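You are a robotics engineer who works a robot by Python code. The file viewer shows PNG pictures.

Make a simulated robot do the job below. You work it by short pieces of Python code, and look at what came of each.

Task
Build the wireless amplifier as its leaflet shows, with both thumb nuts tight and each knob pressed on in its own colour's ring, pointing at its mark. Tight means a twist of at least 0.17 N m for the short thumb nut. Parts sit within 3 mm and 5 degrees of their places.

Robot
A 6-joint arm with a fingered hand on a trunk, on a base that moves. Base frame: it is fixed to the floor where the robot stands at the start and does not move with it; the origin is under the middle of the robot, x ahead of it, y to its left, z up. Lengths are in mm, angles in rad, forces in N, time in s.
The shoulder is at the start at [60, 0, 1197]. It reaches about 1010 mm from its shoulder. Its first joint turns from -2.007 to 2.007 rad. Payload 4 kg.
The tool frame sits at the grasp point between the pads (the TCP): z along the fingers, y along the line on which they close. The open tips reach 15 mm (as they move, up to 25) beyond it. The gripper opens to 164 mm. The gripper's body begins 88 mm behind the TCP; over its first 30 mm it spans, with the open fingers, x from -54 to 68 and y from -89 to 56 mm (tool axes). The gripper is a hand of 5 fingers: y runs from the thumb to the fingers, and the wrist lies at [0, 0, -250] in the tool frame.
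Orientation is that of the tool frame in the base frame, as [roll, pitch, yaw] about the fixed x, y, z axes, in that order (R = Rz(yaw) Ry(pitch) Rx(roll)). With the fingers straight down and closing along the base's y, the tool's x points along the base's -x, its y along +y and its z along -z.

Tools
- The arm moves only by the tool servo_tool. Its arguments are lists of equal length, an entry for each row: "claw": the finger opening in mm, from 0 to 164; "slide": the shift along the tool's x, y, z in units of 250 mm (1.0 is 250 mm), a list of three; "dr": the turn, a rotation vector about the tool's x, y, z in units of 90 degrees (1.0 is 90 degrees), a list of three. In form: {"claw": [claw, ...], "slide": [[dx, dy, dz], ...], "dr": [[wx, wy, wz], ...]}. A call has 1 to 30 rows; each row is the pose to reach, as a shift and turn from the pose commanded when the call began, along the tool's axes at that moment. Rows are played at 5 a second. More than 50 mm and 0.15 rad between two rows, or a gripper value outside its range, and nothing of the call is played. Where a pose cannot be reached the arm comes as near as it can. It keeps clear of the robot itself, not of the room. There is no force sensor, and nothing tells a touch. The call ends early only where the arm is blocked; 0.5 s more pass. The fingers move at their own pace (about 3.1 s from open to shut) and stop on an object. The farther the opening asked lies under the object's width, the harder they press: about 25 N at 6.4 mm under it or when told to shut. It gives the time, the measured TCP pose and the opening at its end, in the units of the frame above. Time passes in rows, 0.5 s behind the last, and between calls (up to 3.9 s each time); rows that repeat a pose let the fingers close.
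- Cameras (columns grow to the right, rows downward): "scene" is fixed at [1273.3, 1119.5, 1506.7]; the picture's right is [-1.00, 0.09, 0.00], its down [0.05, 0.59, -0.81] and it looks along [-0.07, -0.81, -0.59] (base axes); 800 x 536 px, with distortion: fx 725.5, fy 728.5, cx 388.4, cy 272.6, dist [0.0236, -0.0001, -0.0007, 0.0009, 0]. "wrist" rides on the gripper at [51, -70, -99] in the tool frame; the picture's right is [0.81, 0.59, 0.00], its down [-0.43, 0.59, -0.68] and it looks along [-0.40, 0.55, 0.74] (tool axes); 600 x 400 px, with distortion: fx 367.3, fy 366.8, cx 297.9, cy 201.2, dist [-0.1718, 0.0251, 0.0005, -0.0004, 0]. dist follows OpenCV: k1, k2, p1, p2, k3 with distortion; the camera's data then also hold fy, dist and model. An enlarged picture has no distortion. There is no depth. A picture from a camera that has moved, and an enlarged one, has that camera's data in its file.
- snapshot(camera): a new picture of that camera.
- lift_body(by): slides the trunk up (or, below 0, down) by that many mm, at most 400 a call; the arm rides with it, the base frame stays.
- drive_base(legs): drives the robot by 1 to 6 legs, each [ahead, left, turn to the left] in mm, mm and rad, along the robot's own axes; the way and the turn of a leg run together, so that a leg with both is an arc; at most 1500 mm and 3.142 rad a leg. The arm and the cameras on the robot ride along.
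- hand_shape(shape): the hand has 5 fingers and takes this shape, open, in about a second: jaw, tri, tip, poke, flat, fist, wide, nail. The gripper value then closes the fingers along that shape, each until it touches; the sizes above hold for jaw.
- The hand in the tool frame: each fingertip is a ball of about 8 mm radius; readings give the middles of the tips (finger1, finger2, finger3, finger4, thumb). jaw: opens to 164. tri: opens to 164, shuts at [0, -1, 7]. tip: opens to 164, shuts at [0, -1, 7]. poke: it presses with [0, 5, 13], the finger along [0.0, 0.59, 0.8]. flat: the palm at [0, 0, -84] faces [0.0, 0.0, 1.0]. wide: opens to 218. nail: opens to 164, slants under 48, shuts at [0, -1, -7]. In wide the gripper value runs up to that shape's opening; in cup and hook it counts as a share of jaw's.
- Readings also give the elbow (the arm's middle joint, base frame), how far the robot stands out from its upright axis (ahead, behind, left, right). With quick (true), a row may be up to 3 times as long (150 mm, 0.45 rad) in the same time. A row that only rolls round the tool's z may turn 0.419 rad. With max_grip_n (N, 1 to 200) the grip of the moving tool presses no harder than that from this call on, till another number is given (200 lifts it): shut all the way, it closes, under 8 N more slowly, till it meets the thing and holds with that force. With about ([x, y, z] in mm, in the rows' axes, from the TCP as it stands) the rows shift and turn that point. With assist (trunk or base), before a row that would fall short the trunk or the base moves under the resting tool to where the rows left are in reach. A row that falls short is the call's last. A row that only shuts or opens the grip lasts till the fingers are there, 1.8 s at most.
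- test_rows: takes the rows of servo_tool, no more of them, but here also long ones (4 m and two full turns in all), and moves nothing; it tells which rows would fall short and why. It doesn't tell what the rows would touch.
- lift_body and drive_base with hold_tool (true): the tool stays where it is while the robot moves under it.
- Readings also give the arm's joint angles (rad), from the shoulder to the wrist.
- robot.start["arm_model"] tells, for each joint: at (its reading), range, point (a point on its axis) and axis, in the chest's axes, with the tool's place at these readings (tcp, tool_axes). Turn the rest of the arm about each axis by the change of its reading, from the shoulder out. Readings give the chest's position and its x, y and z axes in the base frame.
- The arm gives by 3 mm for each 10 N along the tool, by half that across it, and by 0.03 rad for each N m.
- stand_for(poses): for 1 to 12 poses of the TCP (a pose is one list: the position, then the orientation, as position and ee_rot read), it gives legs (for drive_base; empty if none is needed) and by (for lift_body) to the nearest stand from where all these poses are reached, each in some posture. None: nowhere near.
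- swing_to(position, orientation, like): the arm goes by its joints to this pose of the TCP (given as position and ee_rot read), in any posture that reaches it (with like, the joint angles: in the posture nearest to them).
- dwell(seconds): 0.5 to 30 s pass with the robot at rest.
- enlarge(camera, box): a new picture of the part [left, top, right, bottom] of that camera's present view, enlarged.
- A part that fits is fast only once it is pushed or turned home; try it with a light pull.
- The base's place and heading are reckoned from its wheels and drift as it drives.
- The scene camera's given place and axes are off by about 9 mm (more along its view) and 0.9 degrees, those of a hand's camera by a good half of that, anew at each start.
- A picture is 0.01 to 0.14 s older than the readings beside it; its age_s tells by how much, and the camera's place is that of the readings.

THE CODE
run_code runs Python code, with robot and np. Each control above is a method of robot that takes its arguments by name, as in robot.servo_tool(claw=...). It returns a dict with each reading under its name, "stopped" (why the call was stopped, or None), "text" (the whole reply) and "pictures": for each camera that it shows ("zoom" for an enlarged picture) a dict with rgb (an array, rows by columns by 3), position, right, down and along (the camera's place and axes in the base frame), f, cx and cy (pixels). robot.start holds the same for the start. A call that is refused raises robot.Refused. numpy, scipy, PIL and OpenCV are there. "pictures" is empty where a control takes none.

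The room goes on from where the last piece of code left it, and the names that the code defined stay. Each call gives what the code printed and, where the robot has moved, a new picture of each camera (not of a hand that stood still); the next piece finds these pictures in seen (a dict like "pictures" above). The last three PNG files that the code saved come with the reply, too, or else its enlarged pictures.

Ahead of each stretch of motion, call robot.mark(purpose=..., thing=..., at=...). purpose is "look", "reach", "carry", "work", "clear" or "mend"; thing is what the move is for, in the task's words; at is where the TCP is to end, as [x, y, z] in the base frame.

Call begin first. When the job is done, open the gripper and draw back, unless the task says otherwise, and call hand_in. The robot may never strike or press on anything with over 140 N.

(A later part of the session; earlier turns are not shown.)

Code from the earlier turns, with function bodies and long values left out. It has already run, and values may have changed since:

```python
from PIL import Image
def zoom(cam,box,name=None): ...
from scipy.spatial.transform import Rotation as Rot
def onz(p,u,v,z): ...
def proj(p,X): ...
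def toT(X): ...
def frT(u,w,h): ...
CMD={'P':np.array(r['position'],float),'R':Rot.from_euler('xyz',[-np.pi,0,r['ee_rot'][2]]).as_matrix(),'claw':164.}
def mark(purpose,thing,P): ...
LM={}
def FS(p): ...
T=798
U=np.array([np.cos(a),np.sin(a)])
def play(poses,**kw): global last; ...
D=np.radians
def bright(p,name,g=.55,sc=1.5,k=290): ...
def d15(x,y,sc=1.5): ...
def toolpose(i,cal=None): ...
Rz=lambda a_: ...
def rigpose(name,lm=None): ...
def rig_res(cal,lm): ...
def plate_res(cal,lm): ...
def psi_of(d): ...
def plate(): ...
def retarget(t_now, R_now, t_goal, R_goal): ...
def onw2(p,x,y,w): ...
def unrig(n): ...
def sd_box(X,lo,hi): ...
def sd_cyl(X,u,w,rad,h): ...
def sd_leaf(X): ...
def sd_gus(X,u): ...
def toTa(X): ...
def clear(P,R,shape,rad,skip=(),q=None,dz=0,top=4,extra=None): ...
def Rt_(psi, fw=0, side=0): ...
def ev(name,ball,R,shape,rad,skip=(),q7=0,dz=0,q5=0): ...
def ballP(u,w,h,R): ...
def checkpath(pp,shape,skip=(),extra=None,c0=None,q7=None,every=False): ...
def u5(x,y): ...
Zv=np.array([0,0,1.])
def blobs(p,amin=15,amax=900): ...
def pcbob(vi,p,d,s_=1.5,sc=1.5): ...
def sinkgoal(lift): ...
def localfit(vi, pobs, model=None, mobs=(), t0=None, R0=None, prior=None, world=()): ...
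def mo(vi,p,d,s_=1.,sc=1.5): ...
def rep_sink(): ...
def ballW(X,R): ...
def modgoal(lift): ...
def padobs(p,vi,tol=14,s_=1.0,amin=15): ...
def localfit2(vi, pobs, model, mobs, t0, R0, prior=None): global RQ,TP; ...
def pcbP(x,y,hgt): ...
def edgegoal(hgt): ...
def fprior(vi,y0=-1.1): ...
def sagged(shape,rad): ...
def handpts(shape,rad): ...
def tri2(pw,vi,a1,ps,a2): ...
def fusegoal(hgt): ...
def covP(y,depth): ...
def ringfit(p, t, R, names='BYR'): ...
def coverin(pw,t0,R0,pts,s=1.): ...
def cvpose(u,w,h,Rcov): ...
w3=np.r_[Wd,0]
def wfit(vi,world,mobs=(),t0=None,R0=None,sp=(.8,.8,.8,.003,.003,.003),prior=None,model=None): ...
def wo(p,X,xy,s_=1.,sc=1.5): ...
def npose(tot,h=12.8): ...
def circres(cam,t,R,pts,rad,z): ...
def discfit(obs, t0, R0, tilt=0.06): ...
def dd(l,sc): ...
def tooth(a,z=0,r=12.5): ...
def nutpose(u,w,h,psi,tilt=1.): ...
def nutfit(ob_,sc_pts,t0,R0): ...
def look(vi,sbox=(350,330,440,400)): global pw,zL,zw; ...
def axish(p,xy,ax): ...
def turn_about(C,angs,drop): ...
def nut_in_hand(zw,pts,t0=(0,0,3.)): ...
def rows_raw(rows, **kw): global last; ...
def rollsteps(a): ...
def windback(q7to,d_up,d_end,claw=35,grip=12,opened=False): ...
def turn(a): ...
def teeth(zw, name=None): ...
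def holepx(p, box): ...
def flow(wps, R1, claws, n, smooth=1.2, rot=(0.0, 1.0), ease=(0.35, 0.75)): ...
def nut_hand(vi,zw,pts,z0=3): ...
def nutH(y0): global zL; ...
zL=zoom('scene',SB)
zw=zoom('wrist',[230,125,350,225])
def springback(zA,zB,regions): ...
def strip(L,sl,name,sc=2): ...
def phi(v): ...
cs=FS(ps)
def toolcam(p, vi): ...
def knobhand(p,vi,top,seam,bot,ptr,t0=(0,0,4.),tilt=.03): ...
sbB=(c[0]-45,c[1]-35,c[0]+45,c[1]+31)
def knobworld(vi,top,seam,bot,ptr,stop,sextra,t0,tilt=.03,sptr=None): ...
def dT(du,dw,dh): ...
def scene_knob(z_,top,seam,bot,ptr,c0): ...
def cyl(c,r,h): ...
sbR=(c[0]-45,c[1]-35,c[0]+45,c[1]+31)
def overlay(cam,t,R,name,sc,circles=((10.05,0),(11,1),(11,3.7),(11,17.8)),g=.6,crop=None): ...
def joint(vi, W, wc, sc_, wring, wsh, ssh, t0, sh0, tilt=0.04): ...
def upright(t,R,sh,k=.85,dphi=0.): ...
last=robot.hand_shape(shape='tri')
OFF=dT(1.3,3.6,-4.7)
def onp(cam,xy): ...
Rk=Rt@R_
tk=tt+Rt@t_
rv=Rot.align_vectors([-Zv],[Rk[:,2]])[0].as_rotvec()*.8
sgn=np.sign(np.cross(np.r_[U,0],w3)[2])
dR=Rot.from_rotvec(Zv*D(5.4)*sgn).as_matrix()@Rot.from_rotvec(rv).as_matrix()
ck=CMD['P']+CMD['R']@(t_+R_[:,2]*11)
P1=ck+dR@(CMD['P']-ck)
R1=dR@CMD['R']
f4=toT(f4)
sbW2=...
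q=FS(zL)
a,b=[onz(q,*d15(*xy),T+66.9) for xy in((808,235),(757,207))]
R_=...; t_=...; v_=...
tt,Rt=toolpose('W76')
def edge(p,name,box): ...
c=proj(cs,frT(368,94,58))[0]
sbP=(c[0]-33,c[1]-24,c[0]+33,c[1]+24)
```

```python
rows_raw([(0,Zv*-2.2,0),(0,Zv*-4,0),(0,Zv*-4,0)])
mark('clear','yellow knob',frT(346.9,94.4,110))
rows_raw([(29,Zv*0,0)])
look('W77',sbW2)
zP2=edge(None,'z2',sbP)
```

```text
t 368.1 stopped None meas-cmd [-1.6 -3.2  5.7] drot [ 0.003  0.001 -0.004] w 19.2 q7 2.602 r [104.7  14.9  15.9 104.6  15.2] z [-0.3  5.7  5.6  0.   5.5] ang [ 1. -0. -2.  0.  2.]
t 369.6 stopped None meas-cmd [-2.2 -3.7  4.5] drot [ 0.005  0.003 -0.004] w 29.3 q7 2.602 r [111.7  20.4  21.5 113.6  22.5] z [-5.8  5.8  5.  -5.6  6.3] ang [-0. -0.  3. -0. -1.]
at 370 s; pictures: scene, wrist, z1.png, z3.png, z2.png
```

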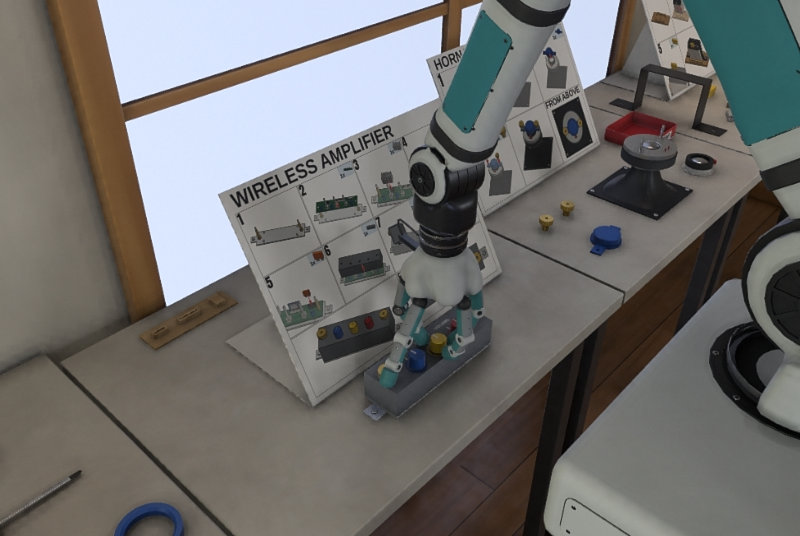

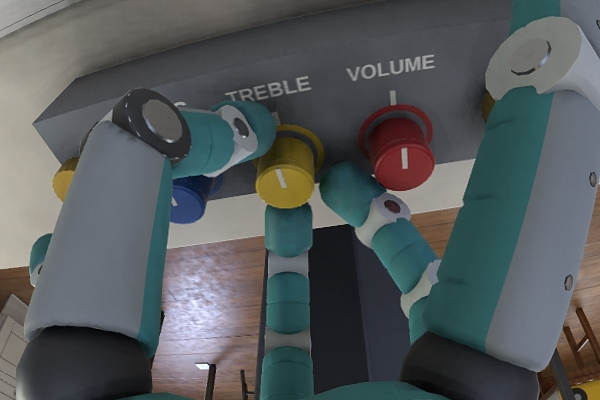

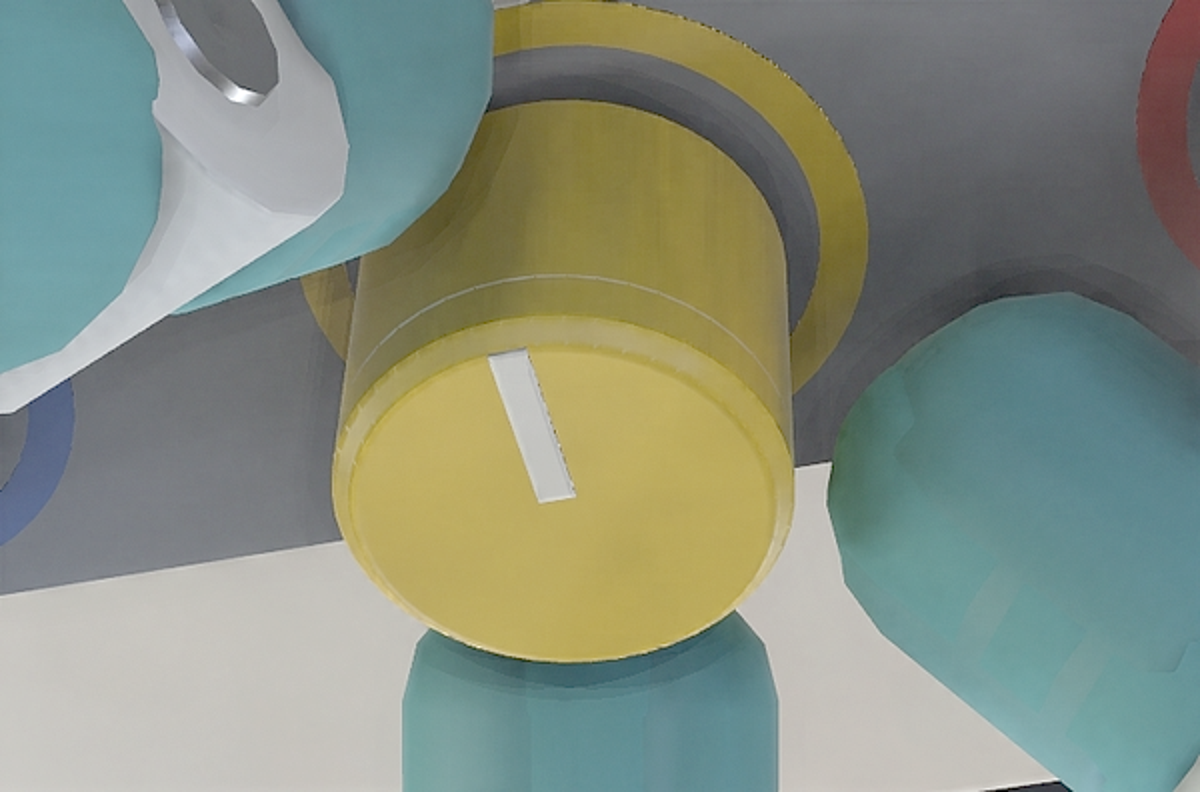

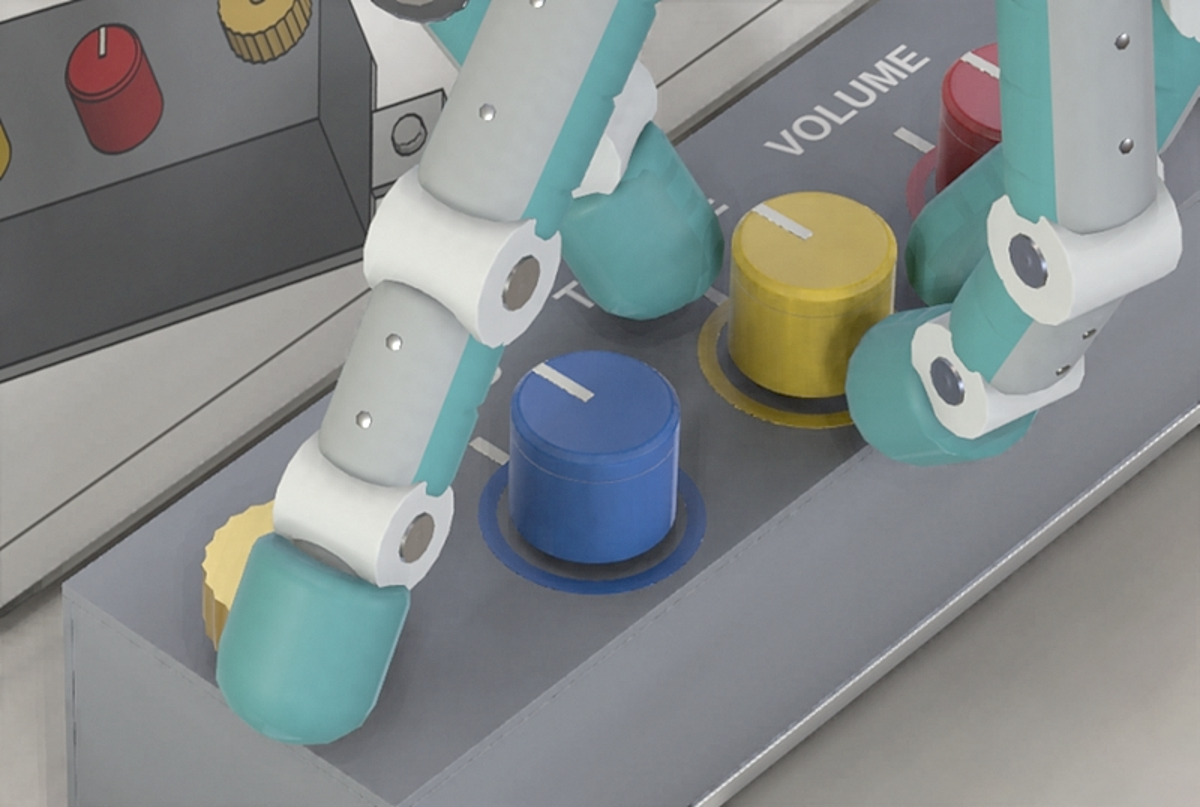

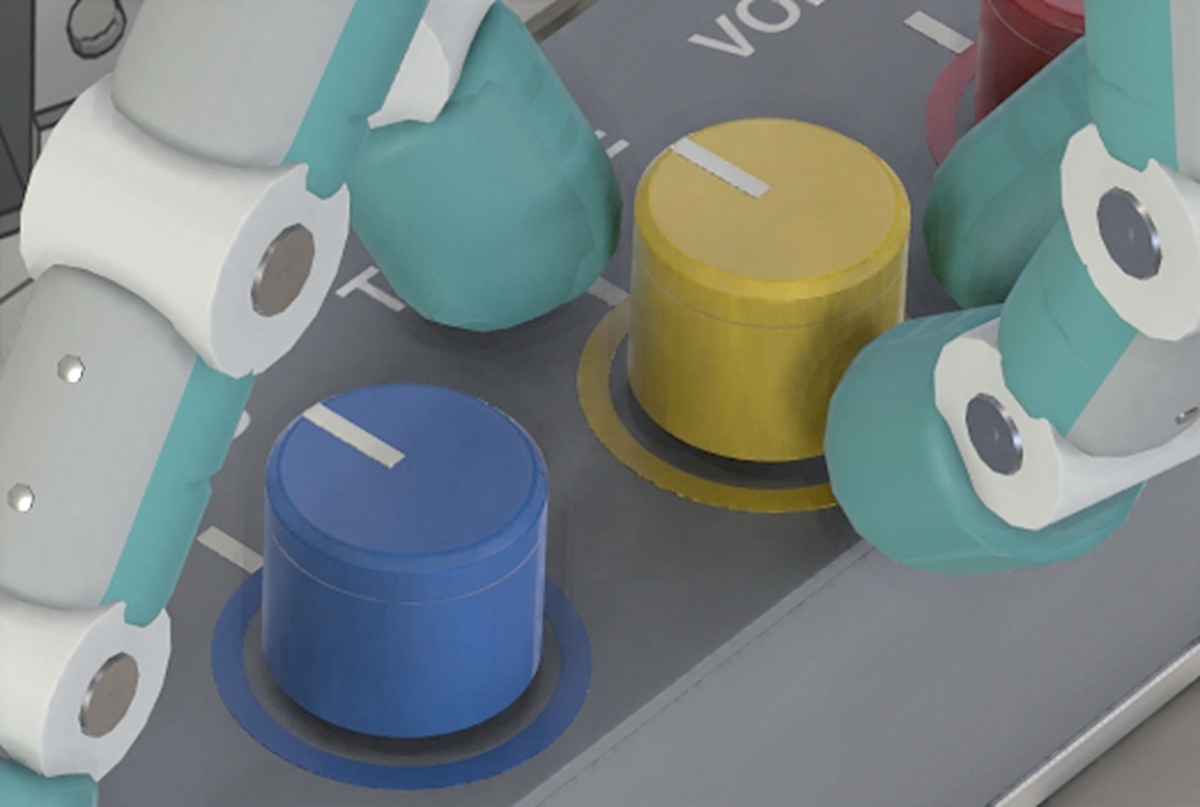

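```python
P0=CMD['P'].copy();Re=Rt_(-150);Pe=ballP(270,30,200,Re)
pp=flow([P0+Zv*40,P0+Zv*75+dT(-15,-15,0),Pe],Re,[29,60,110],11,smooth=.9,rot=(.3,1.))
pp=[(P,R,c if k<len(pp)-6 else 110.) for k,(P,R,c) in enumerate(pp)]
checkpath(pp,'tri',skip=('shB','shR','shY','postL','postR'),every=True)
```

```text
max step 21.9 0.016
0 [347.  94.  72.] 29 [0.11 0.56 0.   2.17 0.03 0.44 2.61] 0.0 (3.3, 'knobY', '22')
1 [347.  94.  84.] 29 [0.11 0.52 0.   2.17 0.02 0.47 2.61] 0.0 (6.1, 'knobY', 'T2')
2 [346.  93. 103.] 29 [0.11 0.47 0.   2.18 0.02 0.51 2.61] 0.0 (20.6, 'knobY', 'T2')
3 [340.  87. 122.] 40 [0.12 0.41 0.   2.21 0.02 0.54 2.59] 0.0 (39.3, 'knobY', 'T2')
4 [331.  79. 140.] 50 [0.15 0.35 0.   2.23 0.01 0.57 2.56] 0.0 (56.3, 'knobY', 'T2')
5 [319.  69. 155.] 61 [0.18 0.3  0.   2.26 0.01 0.6  2.51] 0.0 (71.5, 'knobY', 'T2')
6 [306.  58. 169.] 71 [0.22 0.25 0.   2.29 0.01 0.62 2.46] 0.0 (86.1, 'knobY', 'T2')
7 [292.  48. 183.] 82 [0.26 0.2  0.   2.31 0.   0.65 2.41] 0.0 (101.0, 'knobR', 'T2')
8 [281.  39. 195.] 93 [0.29 0.15 0.   2.32 0.   0.67 2.36] 0.0 (113.4, 'knobR', 'T2')
9 [273.  33. 203.] 103 [0.32 0.12 0.   2.33 0.   0.69 2.32] 0.0 (121.5, 'knobR', 'T2')
10 [270.  30. 207.] 110 [ 0.33  0.11  0.    2.34 -0.    0.69  2.31] 0.0 (125.1, 'knobR', 'T2')
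rows 11 worst [((3.3, 'knobY', '22'), 0), ((6.1, 'knobY', 'T2'), 1), ((20.6, 'knobY', 'T2'), 2)] end q [ 0.33  0.11  0.    2.34 -0.    0.69  2.31]
at 370 s; pictures: none, as the robot has not moved
```

```python
mark('clear','wireless amplifier',Pe-OFF)
play(pp)
c=proj(cs,frT(347,100,45))[0]
zF=zoom('scene',[c[0]-84,c[1]-62,c[0]+84,c[1]+58]);bright(zF,'z1',sc=1.5,g=.7)
c=proj(cs,frT(346,96,58))[0]
zG=zoom('scene',[c[0]-48,c[1]-36,c[0]+48,c[1]+34]);bright(zG,'z2',sc=1.5,g=.7)
zH=zoom('scene',[290,225,515,390]);bright(zH,'z3',sc=1.5,g=.7)
```

```text
t 372.3 cmd [271.3  33.6 202.3] meas-cmd [-2.152 -4.391  5.6  ] drot [0.003 0.    0.001] width 108.6 chest z 1194.7 q7 2.292 {}
at 372 s; pictures: scene, wrist, z1.png, z2.png, z3.png
```

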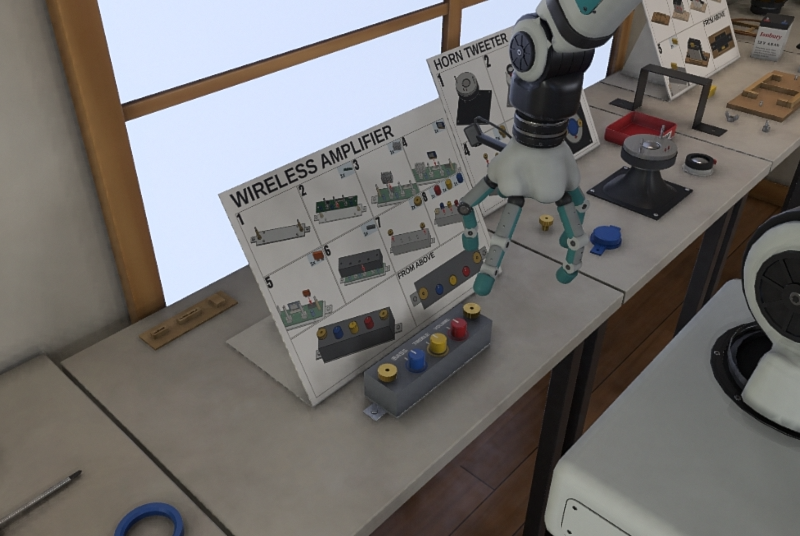

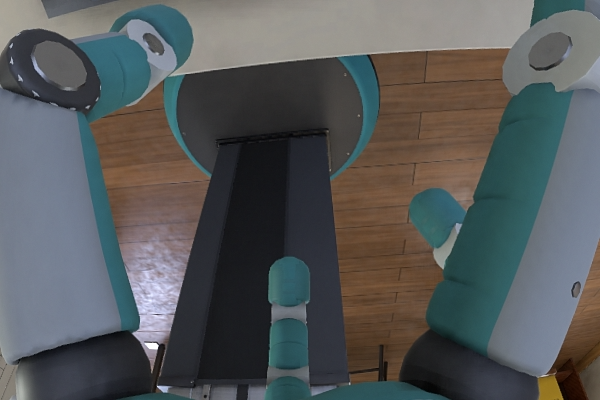

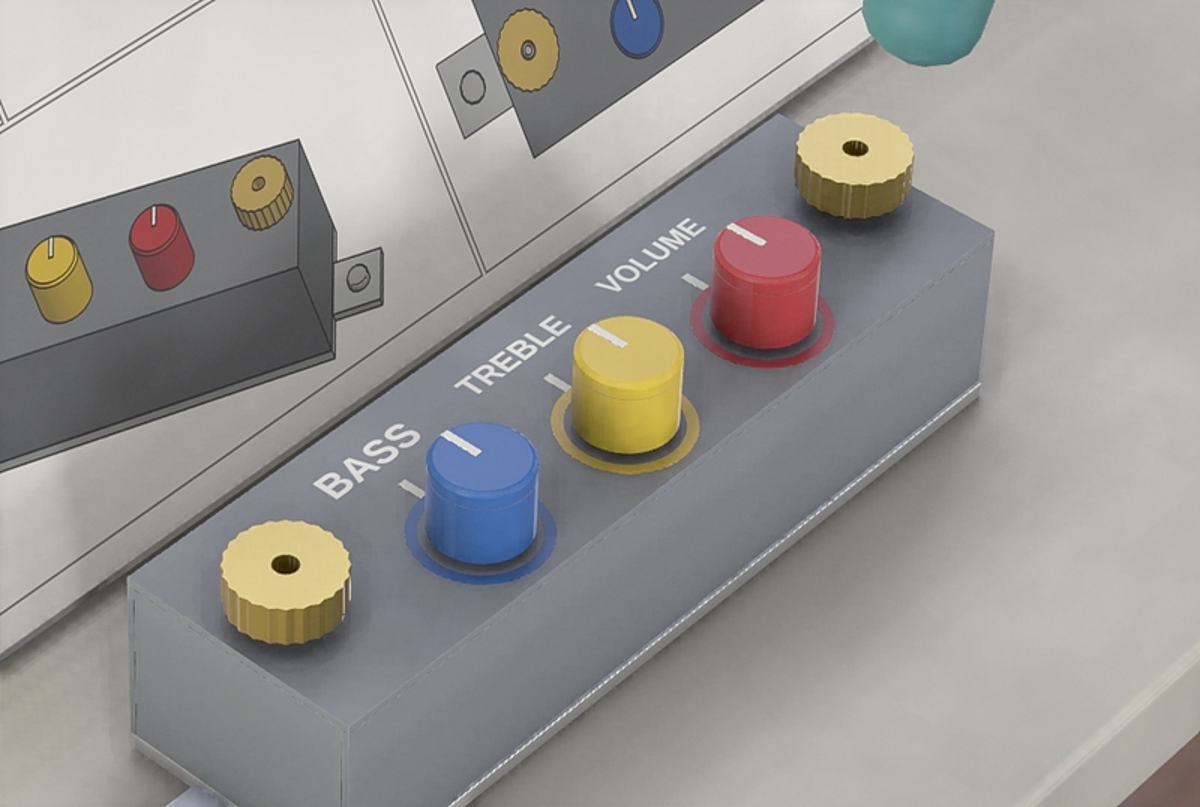

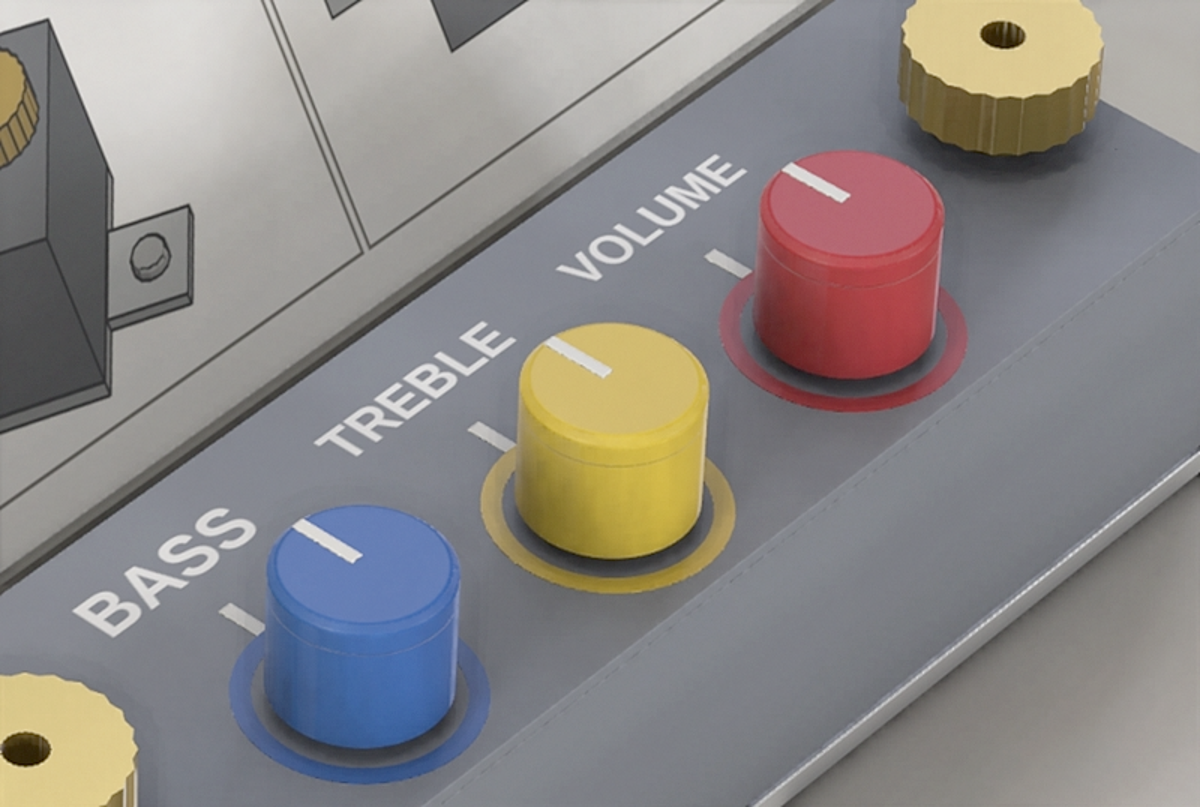

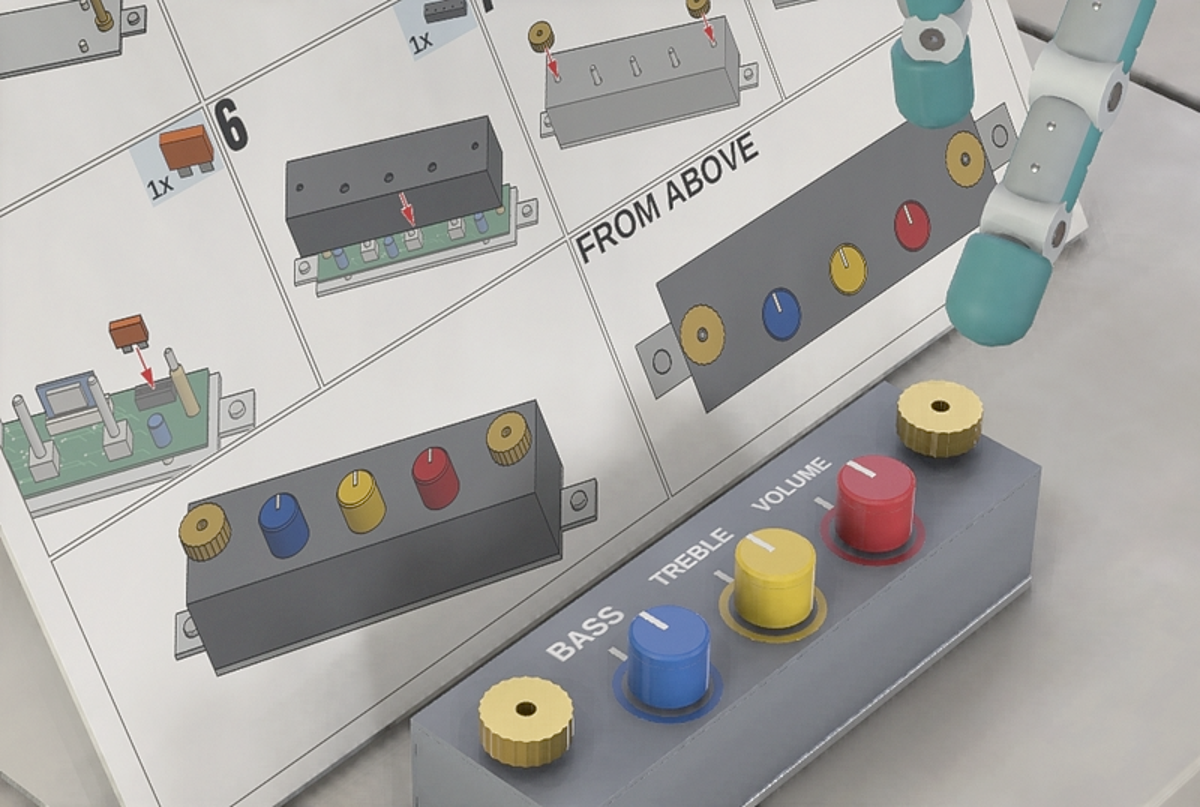

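```python
q=FS(zG)
for n,ctr,inn,out,ring in(('blue',(364,563),(357,558),(301,522),'ringB'),('yellow',(613,378),(606,373),(551,340),'ringY'),('red',(852,203),(845,198),(789,166),'ringR')):
    a,b=[onz(q,*d15(*xy),T+66.85) for xy in(inn,out)];X=toT(onz(q,*d15(*ctr),T+66.85))
    print(n,'pointer off the mark',round(phi(b-a)-89.5,1),'deg; off the ring centre',(X-toT(LM[ring]))[:2].round(1))
z1=zoom('scene',sbB);z2=zoom('scene',sbR)
bright(z1,'z1',sc=1.5,g=.7);bright(z2,'z2',sc=1.5,g=.7)
s0=robot.start['pictures']['scene']['rgb'];s1=robot.snapshot(camera='scene')['pictures']['scene']['rgb']
I=np.vstack([s0,s1]).astype(float);Image.fromarray(np.clip((I/255)**.7*270,0,255).astype(np.uint8)).save('z3.png')
```

```text
blue pointer off the mark 1.3 deg; off the ring centre [ 0.1 -0.3]
yellow pointer off the mark 0.7 deg; off the ring centre [ 0.3 -0.1]
red pointer off the mark 0.7 deg; off the ring centre [ 0.2 -0.2]
at 372 s; pictures: z1.png, z2.png, z3.png
```

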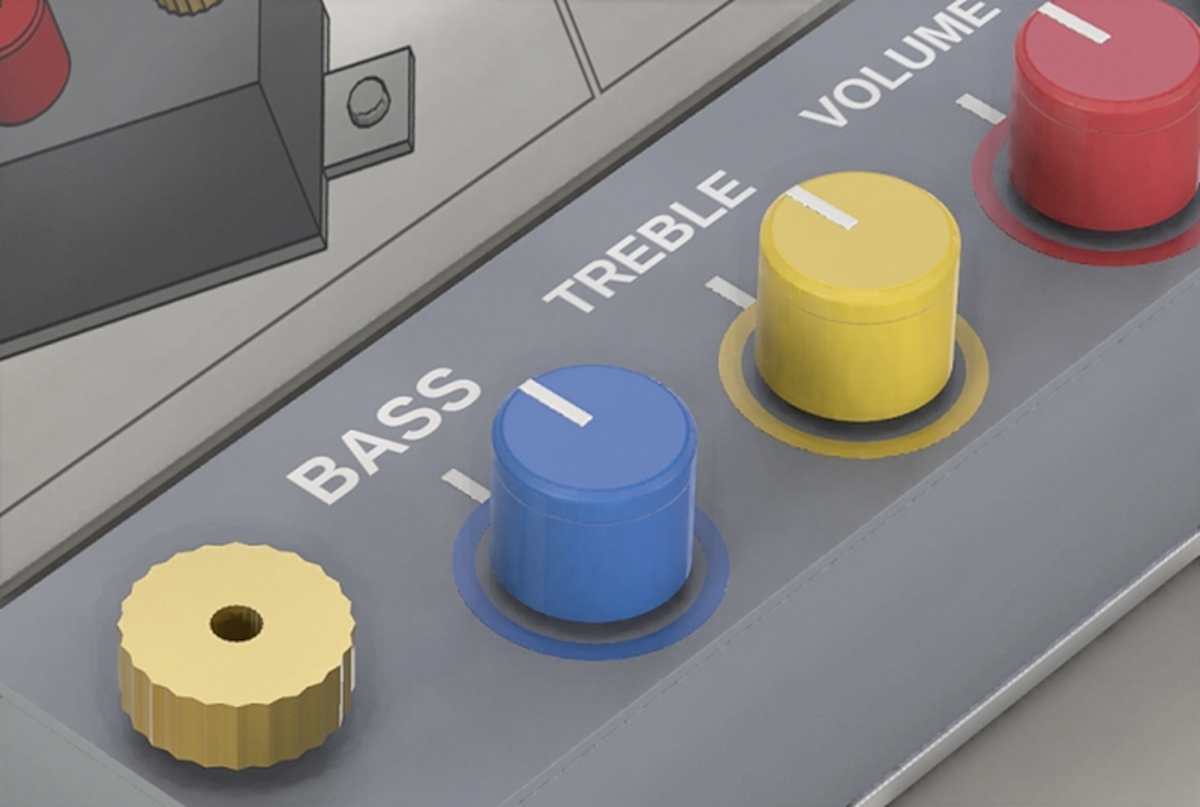

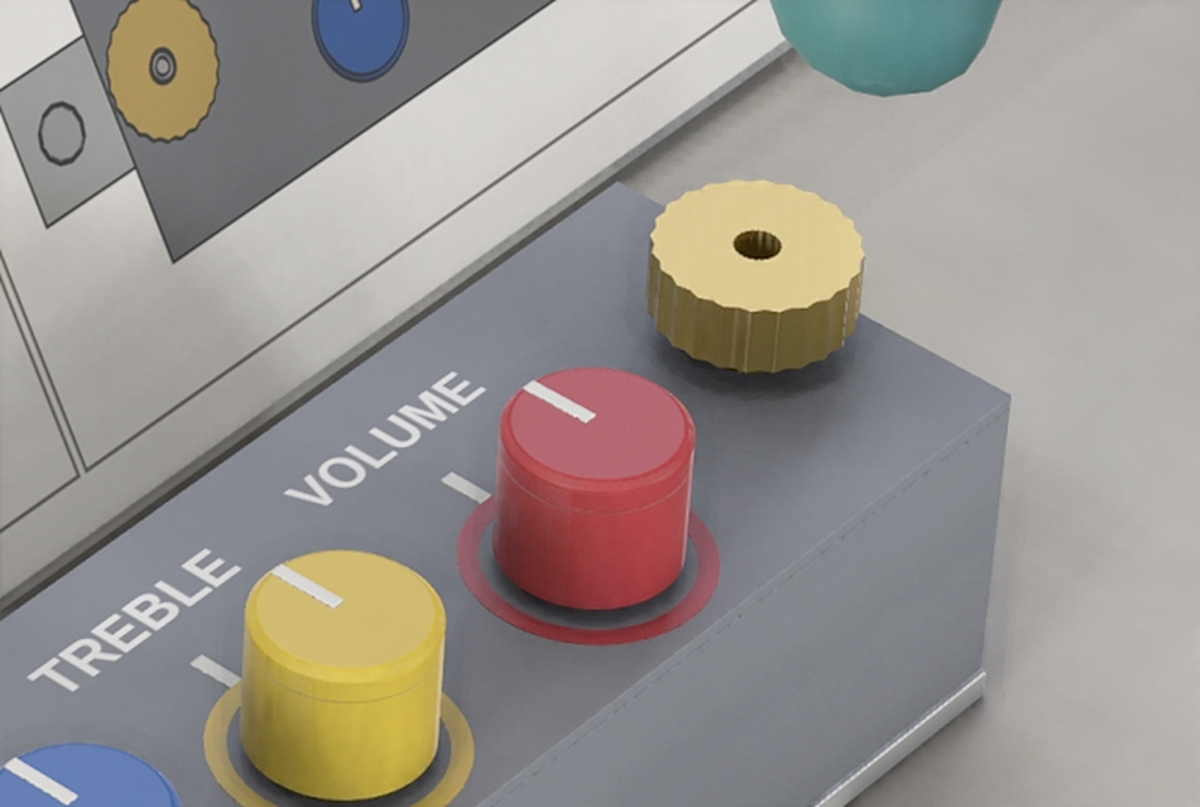

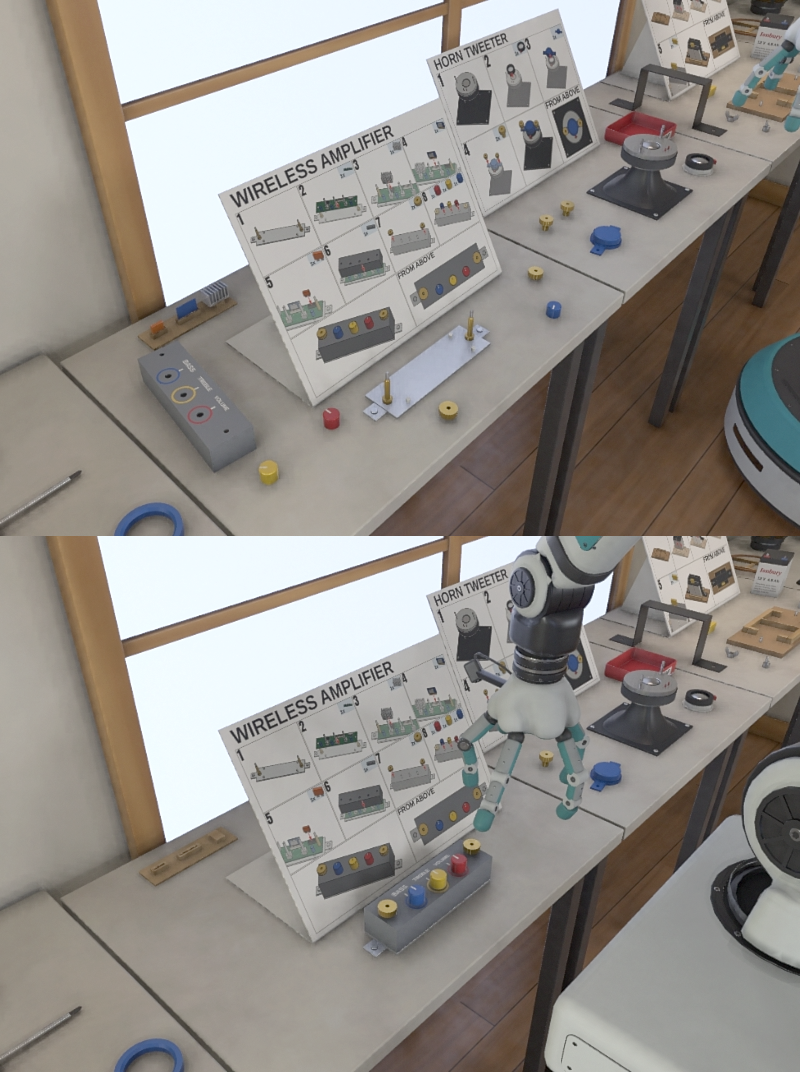

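Request:
hand_in()

```text
Handed in.
```

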